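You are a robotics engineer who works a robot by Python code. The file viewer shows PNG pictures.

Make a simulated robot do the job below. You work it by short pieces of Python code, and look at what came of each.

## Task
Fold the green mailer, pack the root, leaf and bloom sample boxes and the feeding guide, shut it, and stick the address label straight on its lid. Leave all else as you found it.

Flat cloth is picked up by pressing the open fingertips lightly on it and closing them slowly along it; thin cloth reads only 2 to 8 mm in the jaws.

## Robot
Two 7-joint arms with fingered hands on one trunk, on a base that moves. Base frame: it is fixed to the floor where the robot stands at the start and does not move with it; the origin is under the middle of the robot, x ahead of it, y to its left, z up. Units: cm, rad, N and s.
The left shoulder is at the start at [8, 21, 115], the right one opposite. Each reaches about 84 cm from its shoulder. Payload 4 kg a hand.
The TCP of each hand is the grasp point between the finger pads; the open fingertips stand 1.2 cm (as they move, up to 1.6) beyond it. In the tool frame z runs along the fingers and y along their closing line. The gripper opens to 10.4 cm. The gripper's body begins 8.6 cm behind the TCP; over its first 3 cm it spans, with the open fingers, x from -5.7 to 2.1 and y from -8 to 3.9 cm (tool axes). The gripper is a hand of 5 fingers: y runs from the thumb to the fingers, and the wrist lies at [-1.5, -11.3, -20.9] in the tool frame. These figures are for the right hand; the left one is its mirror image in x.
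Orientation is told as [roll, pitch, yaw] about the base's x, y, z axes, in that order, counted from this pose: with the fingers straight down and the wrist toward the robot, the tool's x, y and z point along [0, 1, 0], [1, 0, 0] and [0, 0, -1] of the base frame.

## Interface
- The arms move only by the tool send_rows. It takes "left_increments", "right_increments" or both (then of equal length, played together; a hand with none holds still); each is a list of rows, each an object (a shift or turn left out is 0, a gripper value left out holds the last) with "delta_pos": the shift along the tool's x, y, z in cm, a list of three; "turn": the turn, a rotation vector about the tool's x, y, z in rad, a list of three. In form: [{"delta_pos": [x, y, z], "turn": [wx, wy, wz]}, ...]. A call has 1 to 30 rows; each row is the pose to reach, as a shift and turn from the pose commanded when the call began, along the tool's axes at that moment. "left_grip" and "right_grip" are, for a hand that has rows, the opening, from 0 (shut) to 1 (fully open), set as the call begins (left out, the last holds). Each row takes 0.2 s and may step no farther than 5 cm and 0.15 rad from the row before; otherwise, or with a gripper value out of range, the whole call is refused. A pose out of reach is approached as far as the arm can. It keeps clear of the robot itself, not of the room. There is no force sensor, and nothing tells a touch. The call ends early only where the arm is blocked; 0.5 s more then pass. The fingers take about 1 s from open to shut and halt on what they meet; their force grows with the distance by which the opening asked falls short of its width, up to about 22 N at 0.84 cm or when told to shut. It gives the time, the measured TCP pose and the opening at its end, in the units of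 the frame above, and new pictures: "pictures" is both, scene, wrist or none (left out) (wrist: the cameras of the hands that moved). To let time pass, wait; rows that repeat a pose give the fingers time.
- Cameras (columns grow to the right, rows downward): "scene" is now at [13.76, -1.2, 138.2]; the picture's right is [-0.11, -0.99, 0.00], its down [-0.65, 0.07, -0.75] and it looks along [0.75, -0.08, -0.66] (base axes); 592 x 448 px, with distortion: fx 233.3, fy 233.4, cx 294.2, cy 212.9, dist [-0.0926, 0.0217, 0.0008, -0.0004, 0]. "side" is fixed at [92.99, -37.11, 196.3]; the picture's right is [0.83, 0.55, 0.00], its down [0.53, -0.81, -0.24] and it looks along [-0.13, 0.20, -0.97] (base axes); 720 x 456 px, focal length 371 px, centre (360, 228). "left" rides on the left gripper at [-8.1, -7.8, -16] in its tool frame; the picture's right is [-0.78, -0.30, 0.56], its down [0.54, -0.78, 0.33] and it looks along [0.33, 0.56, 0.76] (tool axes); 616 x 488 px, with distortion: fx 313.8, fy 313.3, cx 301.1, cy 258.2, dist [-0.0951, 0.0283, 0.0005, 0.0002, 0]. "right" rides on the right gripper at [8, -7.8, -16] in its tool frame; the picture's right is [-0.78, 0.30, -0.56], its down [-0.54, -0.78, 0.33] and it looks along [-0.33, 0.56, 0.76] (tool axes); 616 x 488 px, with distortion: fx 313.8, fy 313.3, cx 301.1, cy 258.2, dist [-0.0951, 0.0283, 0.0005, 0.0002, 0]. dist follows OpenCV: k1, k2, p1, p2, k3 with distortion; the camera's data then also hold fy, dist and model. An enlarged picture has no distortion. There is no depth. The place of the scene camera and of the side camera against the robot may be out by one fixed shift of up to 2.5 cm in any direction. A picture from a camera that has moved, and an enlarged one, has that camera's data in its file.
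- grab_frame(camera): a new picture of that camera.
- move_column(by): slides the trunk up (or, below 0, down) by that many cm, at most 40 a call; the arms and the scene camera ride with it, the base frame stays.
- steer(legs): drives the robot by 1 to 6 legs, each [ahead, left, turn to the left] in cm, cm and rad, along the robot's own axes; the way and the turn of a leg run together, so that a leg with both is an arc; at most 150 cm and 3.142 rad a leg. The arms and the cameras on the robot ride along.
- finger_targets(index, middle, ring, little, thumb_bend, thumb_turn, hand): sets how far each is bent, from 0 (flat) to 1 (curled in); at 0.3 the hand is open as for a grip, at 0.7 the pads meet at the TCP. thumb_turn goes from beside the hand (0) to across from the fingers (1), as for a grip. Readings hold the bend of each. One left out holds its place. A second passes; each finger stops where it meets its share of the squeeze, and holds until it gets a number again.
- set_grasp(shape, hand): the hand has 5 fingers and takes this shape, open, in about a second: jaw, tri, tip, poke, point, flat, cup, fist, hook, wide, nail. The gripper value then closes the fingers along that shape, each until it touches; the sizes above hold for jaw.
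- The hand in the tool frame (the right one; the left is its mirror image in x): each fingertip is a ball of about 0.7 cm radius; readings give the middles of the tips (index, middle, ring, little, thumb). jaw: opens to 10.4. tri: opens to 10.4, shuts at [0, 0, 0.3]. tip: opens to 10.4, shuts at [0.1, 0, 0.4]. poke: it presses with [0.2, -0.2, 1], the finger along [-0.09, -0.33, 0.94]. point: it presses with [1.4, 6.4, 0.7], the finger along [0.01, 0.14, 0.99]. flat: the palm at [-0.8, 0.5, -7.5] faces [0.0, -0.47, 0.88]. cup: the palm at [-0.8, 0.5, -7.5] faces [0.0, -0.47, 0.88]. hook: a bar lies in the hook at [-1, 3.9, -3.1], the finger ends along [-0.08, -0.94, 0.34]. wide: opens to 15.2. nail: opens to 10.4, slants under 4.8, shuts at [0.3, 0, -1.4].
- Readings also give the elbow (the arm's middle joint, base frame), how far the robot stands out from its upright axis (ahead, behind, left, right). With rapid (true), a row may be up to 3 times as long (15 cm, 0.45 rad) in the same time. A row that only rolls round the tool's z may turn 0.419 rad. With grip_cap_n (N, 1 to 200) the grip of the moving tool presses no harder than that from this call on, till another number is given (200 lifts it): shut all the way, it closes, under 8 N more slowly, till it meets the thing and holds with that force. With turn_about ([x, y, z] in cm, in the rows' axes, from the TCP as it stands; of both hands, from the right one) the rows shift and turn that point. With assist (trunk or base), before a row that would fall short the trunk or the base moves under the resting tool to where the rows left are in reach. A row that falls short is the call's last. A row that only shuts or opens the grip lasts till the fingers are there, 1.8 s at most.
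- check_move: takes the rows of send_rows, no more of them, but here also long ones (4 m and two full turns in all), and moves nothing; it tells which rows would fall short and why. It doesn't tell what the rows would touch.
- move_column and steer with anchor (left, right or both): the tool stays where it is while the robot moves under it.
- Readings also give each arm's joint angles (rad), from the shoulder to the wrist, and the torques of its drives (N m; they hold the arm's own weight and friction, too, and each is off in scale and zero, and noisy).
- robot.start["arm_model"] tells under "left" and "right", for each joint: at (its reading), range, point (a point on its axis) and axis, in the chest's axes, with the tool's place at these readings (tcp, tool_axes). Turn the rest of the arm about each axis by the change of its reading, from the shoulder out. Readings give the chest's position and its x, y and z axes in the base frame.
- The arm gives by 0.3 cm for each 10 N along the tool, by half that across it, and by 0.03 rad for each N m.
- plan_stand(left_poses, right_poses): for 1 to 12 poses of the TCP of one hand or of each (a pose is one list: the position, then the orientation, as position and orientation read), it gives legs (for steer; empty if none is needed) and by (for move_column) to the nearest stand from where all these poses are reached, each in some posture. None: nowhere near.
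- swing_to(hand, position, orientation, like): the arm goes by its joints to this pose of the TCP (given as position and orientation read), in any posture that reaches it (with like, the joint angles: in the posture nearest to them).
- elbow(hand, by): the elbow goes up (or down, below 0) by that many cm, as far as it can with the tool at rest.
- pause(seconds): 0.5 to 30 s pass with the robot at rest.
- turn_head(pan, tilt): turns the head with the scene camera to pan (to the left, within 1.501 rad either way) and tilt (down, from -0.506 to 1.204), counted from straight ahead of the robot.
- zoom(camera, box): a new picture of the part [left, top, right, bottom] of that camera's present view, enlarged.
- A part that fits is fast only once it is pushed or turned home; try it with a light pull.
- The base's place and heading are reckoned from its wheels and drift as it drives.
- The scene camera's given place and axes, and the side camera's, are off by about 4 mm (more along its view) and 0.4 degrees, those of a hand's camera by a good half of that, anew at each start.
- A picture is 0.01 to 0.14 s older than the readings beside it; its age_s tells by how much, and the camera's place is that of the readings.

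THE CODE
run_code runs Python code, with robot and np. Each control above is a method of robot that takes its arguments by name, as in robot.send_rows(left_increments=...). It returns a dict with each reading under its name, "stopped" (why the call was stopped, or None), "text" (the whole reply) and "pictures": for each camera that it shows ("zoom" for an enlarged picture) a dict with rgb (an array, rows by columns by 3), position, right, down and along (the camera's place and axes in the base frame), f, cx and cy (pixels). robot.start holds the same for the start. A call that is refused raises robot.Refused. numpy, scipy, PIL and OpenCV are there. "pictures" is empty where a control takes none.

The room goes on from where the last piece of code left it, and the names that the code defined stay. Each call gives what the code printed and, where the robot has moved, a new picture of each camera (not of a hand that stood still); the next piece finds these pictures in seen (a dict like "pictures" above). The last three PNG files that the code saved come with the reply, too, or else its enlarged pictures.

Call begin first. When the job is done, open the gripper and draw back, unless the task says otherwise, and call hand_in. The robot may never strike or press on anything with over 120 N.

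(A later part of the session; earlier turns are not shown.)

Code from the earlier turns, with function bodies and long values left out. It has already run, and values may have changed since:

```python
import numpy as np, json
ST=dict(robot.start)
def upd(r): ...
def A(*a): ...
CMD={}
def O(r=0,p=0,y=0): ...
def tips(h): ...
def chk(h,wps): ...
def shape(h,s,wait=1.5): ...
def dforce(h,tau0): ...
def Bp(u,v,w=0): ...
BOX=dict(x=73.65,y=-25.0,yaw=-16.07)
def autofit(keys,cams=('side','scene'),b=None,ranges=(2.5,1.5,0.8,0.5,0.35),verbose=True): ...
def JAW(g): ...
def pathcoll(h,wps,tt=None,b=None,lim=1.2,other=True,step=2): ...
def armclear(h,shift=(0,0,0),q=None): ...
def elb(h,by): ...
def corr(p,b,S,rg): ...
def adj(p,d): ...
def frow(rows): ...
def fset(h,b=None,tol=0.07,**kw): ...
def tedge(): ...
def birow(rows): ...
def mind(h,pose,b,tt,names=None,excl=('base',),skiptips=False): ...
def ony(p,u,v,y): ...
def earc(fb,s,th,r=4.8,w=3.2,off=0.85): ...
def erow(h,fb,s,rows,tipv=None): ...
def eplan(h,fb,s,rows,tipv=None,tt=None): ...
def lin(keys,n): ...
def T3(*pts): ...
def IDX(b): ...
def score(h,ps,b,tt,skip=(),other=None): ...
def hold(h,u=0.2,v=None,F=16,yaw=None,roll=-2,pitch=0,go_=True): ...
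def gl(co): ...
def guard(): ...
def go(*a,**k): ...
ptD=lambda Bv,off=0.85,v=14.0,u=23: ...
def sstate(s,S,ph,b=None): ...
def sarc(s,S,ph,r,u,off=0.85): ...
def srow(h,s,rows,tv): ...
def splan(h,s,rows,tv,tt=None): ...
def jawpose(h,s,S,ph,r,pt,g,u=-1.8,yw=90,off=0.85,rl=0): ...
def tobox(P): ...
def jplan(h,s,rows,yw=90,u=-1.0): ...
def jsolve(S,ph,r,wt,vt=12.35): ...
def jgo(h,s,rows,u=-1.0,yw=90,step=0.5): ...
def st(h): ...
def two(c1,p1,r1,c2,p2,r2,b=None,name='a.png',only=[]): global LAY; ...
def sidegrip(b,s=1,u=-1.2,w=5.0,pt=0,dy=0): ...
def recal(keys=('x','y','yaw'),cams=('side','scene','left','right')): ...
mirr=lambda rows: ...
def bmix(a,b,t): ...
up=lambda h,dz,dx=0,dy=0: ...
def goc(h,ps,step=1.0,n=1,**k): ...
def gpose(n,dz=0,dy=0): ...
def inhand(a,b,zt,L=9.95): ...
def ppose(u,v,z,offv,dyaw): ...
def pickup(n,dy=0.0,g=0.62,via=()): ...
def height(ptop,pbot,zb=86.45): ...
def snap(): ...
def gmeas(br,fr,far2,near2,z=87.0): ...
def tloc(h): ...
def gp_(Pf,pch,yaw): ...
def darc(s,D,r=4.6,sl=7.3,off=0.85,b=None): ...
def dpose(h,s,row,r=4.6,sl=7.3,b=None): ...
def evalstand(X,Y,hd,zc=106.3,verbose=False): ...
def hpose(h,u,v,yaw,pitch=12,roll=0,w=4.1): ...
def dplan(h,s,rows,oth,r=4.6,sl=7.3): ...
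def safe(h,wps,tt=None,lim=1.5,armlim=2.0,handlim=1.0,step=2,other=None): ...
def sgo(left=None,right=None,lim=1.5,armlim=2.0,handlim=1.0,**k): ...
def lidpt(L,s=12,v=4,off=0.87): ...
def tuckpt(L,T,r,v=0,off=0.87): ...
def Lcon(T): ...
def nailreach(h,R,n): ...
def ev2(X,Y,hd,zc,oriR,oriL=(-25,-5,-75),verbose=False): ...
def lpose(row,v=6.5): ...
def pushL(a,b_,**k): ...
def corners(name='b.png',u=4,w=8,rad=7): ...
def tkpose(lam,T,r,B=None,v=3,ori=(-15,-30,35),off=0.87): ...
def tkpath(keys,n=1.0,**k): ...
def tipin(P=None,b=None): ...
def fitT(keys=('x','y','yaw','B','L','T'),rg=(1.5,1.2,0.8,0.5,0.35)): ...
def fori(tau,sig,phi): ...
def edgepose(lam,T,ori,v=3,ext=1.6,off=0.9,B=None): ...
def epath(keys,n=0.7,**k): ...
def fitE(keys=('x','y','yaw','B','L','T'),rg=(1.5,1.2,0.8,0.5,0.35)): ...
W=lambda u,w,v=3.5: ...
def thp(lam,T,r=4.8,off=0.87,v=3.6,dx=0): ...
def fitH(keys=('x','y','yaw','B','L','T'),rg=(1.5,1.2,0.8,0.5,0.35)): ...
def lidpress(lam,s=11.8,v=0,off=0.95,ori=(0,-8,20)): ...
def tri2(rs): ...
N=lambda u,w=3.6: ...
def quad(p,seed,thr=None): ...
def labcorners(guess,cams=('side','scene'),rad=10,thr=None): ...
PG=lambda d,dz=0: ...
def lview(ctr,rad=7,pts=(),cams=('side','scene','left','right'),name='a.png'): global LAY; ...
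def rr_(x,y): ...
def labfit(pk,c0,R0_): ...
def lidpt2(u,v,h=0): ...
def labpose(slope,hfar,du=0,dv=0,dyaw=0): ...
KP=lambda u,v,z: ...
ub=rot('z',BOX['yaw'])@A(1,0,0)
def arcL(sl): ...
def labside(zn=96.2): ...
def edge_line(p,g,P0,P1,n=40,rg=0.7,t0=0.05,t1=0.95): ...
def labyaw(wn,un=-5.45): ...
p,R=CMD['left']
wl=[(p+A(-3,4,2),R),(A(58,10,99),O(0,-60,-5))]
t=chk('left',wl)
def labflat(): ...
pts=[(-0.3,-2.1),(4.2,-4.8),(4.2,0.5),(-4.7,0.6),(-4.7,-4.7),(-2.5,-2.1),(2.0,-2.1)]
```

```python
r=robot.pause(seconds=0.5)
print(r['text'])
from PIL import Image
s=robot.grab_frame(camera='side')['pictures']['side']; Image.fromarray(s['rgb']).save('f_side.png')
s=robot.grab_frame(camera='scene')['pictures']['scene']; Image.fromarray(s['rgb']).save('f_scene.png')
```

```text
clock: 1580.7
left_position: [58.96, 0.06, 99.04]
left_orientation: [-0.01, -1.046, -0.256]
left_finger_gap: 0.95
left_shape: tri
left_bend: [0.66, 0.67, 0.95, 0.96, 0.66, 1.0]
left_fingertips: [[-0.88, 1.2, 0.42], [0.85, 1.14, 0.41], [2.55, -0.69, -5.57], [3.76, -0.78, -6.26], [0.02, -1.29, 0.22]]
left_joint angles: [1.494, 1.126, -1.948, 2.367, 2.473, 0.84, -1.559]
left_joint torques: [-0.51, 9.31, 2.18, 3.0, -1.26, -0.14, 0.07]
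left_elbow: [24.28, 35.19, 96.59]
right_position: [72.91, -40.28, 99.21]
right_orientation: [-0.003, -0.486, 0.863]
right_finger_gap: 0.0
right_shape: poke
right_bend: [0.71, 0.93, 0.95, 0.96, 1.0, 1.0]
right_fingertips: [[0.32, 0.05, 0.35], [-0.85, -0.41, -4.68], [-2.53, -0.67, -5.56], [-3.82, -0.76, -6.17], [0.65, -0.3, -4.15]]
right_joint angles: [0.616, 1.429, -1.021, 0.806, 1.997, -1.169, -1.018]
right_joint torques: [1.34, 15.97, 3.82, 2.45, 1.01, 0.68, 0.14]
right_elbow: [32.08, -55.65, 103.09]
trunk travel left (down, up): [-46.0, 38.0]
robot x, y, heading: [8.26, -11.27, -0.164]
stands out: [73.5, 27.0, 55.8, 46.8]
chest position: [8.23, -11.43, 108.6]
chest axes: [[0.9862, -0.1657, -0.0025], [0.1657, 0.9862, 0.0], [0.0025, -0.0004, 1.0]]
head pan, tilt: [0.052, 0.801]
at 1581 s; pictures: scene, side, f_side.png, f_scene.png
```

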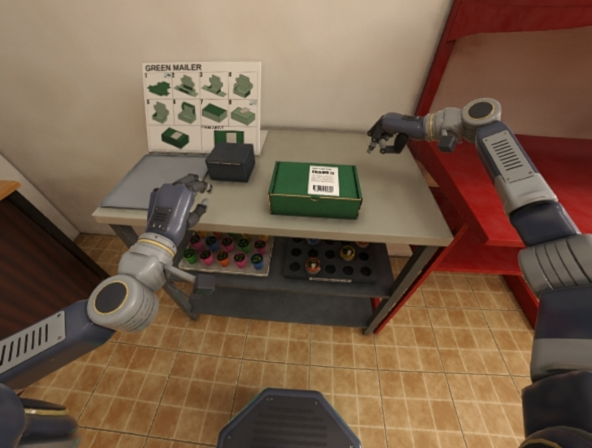

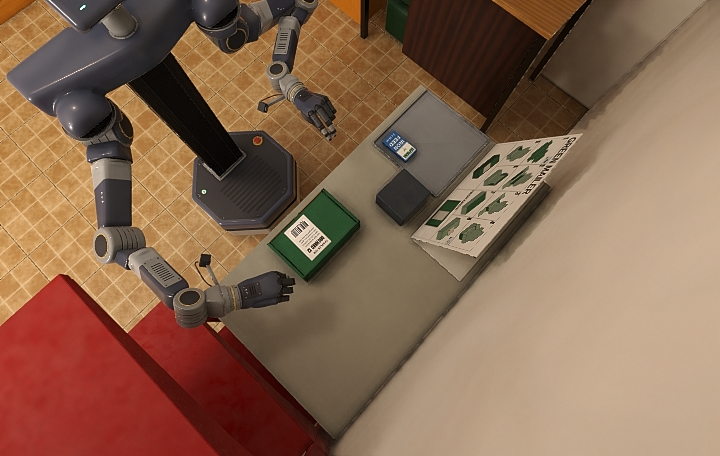

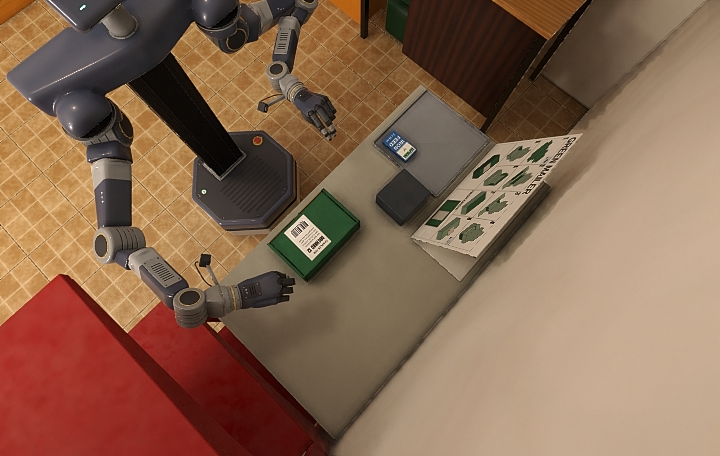

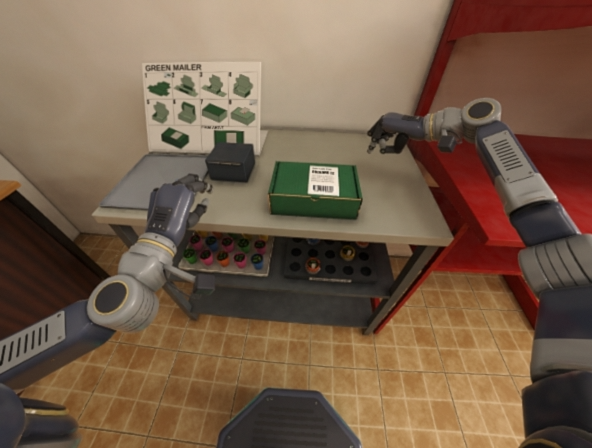

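```python
z=robot.zoom(camera='scene',box=[255,145,375,235])['pictures']['zoom']; Image.fromarray(z['rgb']).save('z1.png')
z=robot.zoom(camera='scene',box=[135,55,275,165])['pictures']['zoom']; Image.fromarray(z['rgb']).save('z2.png')
z=robot.zoom(camera='side',box=[255,175,375,290])['pictures']['zoom']; Image.fromarray(z['rgb']).save('z3.png')
print(labflat())
```

```text
{'x': 73.1, 'y': -12.57, 'yaw': -0.6} n [120] med 0.02
right yaw rel box -1.30 mid [-0.07 -5.94]
left yaw rel box -1.08 mid [-0.89  1.69]
far yaw rel box -1.24 mid [ 5.39 -1.93]
near yaw rel box -1.30 mid [-5.89 -2.12]
None
at 1581 s; pictures: z1.png, z2.png, z3.png
```

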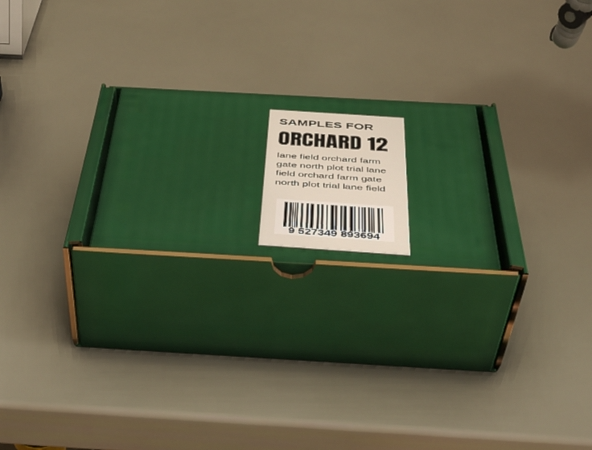

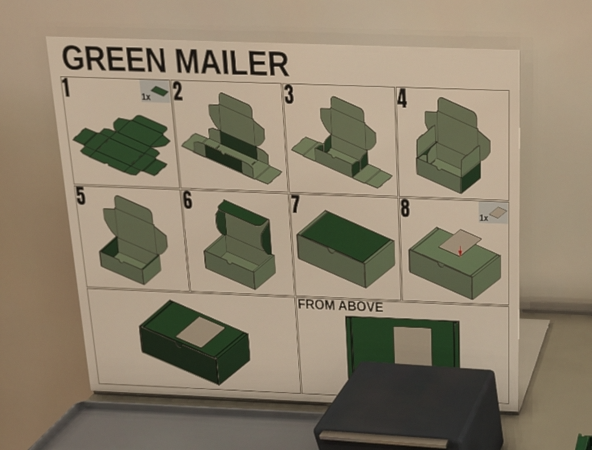

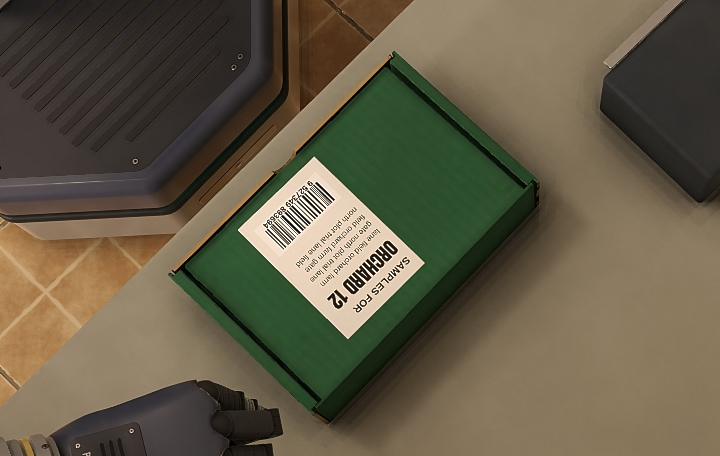

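```python
upd(robot.pause(seconds=0.5))
print(CMD)
wp=[(np.array([70,-26,102.]),O(0,-20,45)),(np.array([60,-26,103.]),O(0,-10,30))]
print(chk('right',wp))
print(pathcoll('right',wp))
```

```text
{'left': (array([58., 10., 99.]), array([[ 0.09,  0.5 ,  0.86],
       [ 1.  , -0.04, -0.08],
       [ 0.  ,  0.87, -0.5 ]])), 'right': (array([ 78.8 , -26.89,  99.17]), array([[-0.86,  0.45,  0.24],
       [ 0.51,  0.76,  0.4 ],
       [ 0.  ,  0.47, -0.88]]))}
every row is in reach
right fingertips at the last pose, as now bent (base frame): [[54.5, -35.8, 102.6], [53.7, -37.4, 107.5], [53.8, -39.1, 108.2], [54.0, -40.4, 108.9], [53.3, -35.9, 106.9]]
None
at 1581 s; pictures: scene, side
```

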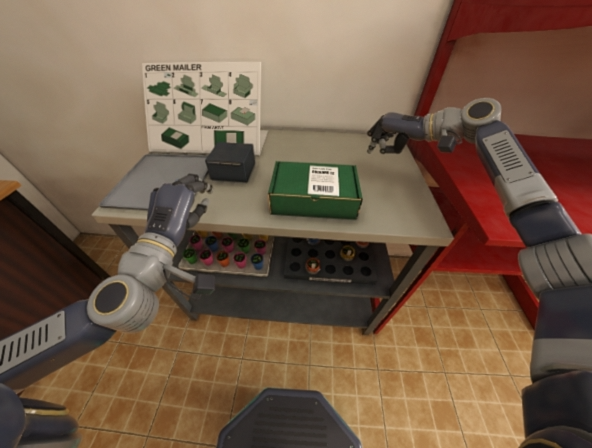

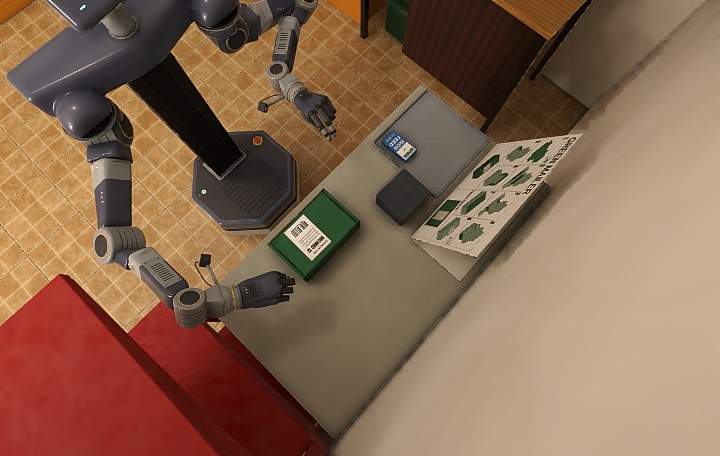

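```python
r=sgo(right=wp)
print(r['stopped'] if isinstance(r,dict) else r)
if not (isinstance(r,dict) and r['stopped']):
    shape('right','jaw'); shape('left','jaw')
r=robot.pause(seconds=3); upd(r)
print(r['text'])
```

```text
right pos [ 59.87 -26.25 102.85] rpy [-0.2 -9.7 30. ] err [-0.13 -0.25 -0.15] aerr 0.4 gap 0.0 elbow [ 30. -58. 113.] q [ 1.1   1.75 -1.19  1.87  1.59 -1.1   0.35]
None
clock: 1592.3
left_position: [58.95, 0.06, 99.03]
left_orientation: [-0.01, -1.046, -0.256]
left_finger_gap: 9.76
left_shape: jaw
left_bend: [0.31, 0.3, 0.3, 0.31, 0.33, 0.98]
left_fingertips: [[-0.66, 5.85, 0.32], [1.13, 5.84, 0.43], [2.85, 6.0, 0.01], [4.38, 5.69, -1.92], [-0.08, -6.04, 0.21]]
left_joint angles: [1.494, 1.122, -1.95, 2.363, 2.47, 0.838, -1.557]
left_joint torques: [-0.38, 8.88, 1.87, 2.67, -1.34, -0.14, 0.11]
left_elbow: [24.28, 35.19, 96.59]
right_position: [54.45, -36.15, 102.83]
right_orientation: [-0.004, -0.17, 0.351]
right_finger_gap: 9.68
right_shape: jaw
right_bend: [0.3, 0.3, 0.3, 0.3, 0.35, 0.97]
right_fingertips: [[0.55, 5.76, 0.24], [-1.14, 5.87, 0.38], [-2.7, 5.87, 0.01], [-4.3, 5.73, -1.89], [0.02, -5.85, 0.07]]
right_joint angles: [1.098, 1.749, -1.19, 1.868, 1.592, -1.1, 0.353]
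right_joint torques: [1.12, 10.3, 4.65, -2.83, -0.21, 1.02, 0.09]
right_elbow: [19.51, -62.16, 113.32]
trunk travel left (down, up): [-46.0, 38.0]
robot x, y, heading: [8.26, -11.27, -0.164]
stands out: [57.6, 27.0, 55.8, 54.8]
chest position: [8.15, -11.36, 108.59]
chest axes: [[0.9862, -0.1657, -0.0019], [0.1657, 0.9862, 0.0], [0.0019, -0.0003, 1.0]]
head pan, tilt: [0.052, 0.801]
at 1593 s; pictures: scene, right, left, side
```

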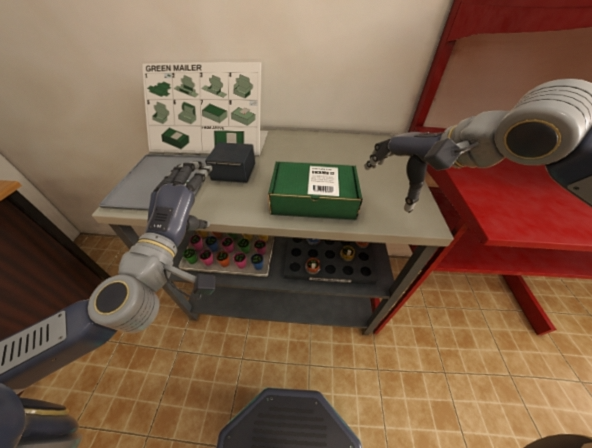

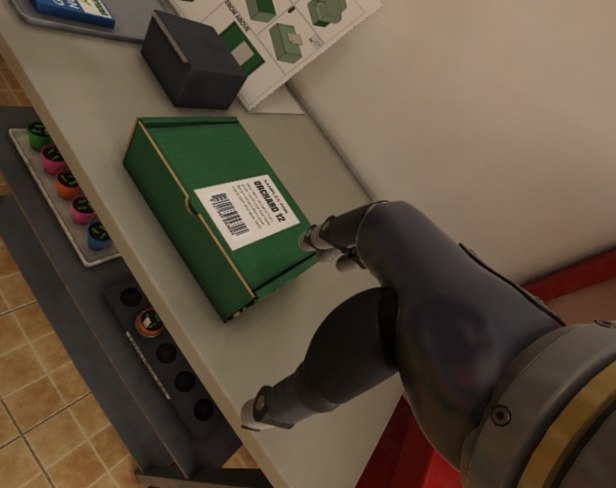

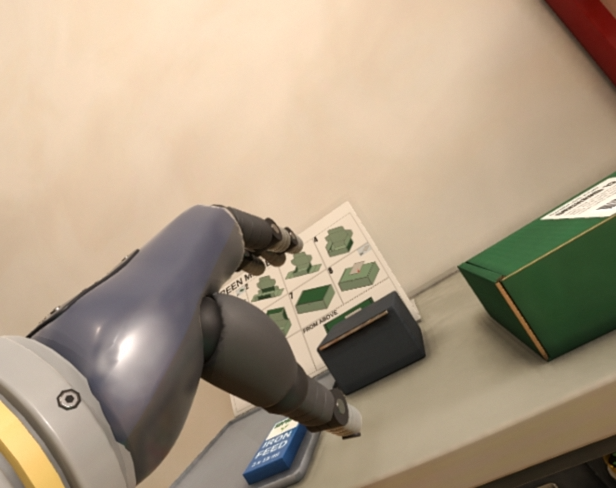

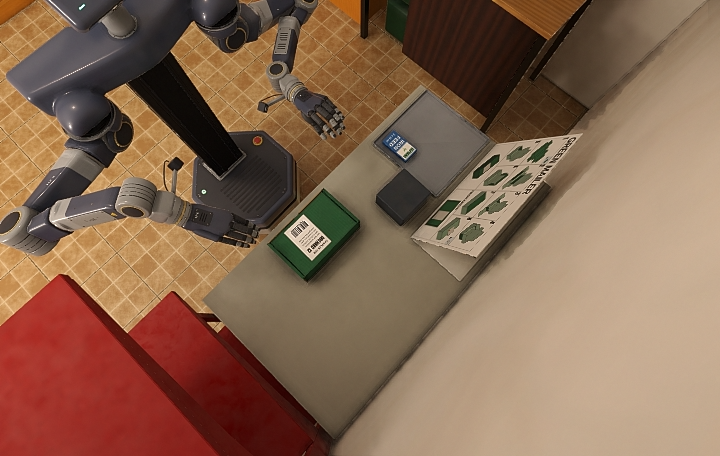

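```python
upd(robot.pause(seconds=8))
z=robot.zoom(camera='right',box=[110,105,330,335])['pictures']['zoom']; Image.fromarray(z['rgb']).save('z1.png')
z=robot.zoom(camera='left',box=[450,160,616,370])['pictures']['zoom']; Image.fromarray(z['rgb']).save('z2.png')
labflat()
```

```text
{'x': 73.1, 'y': -12.57, 'yaw': -0.6} n [118] med 0.02
right yaw rel box -1.29 mid [-0.07 -5.94]
left yaw rel box -1.08 mid [-0.89  1.69]
far yaw rel box -1.24 mid [ 5.39 -1.93]
near yaw rel box -1.26 mid [-5.88 -1.87]
at 1605 s; pictures: scene, side, z1.png, z2.png
```

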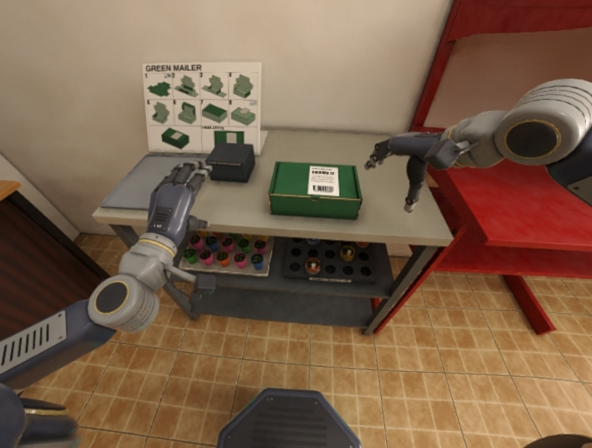

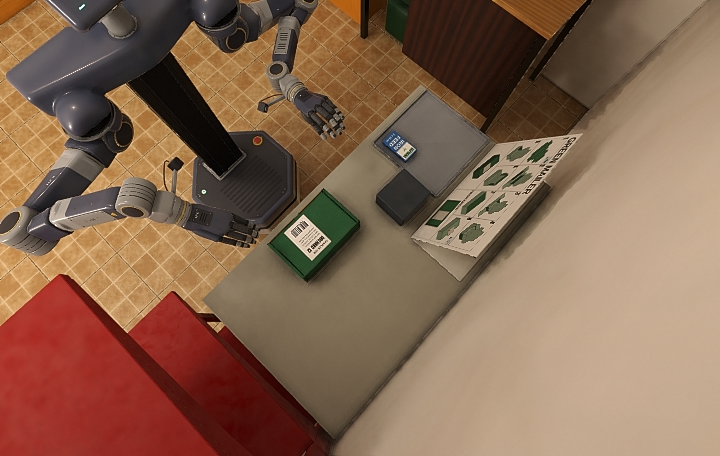

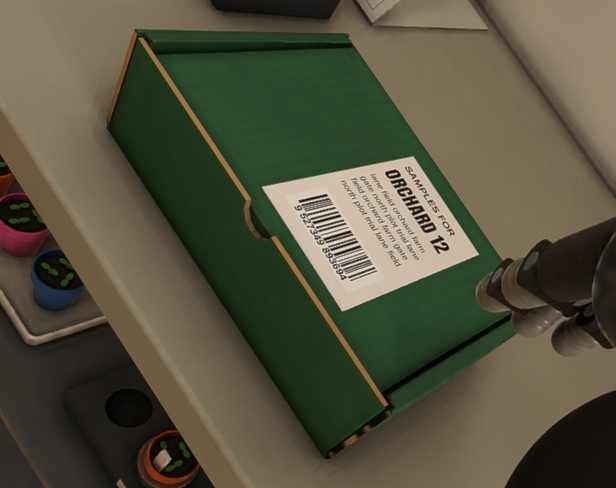

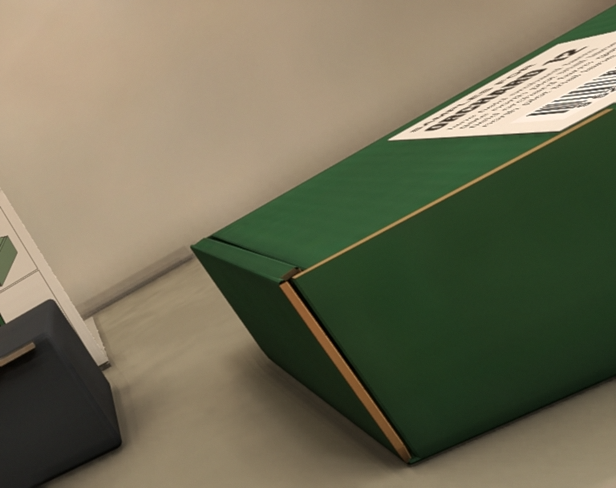

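Request:
hand_in()

```text
Handed in.
```

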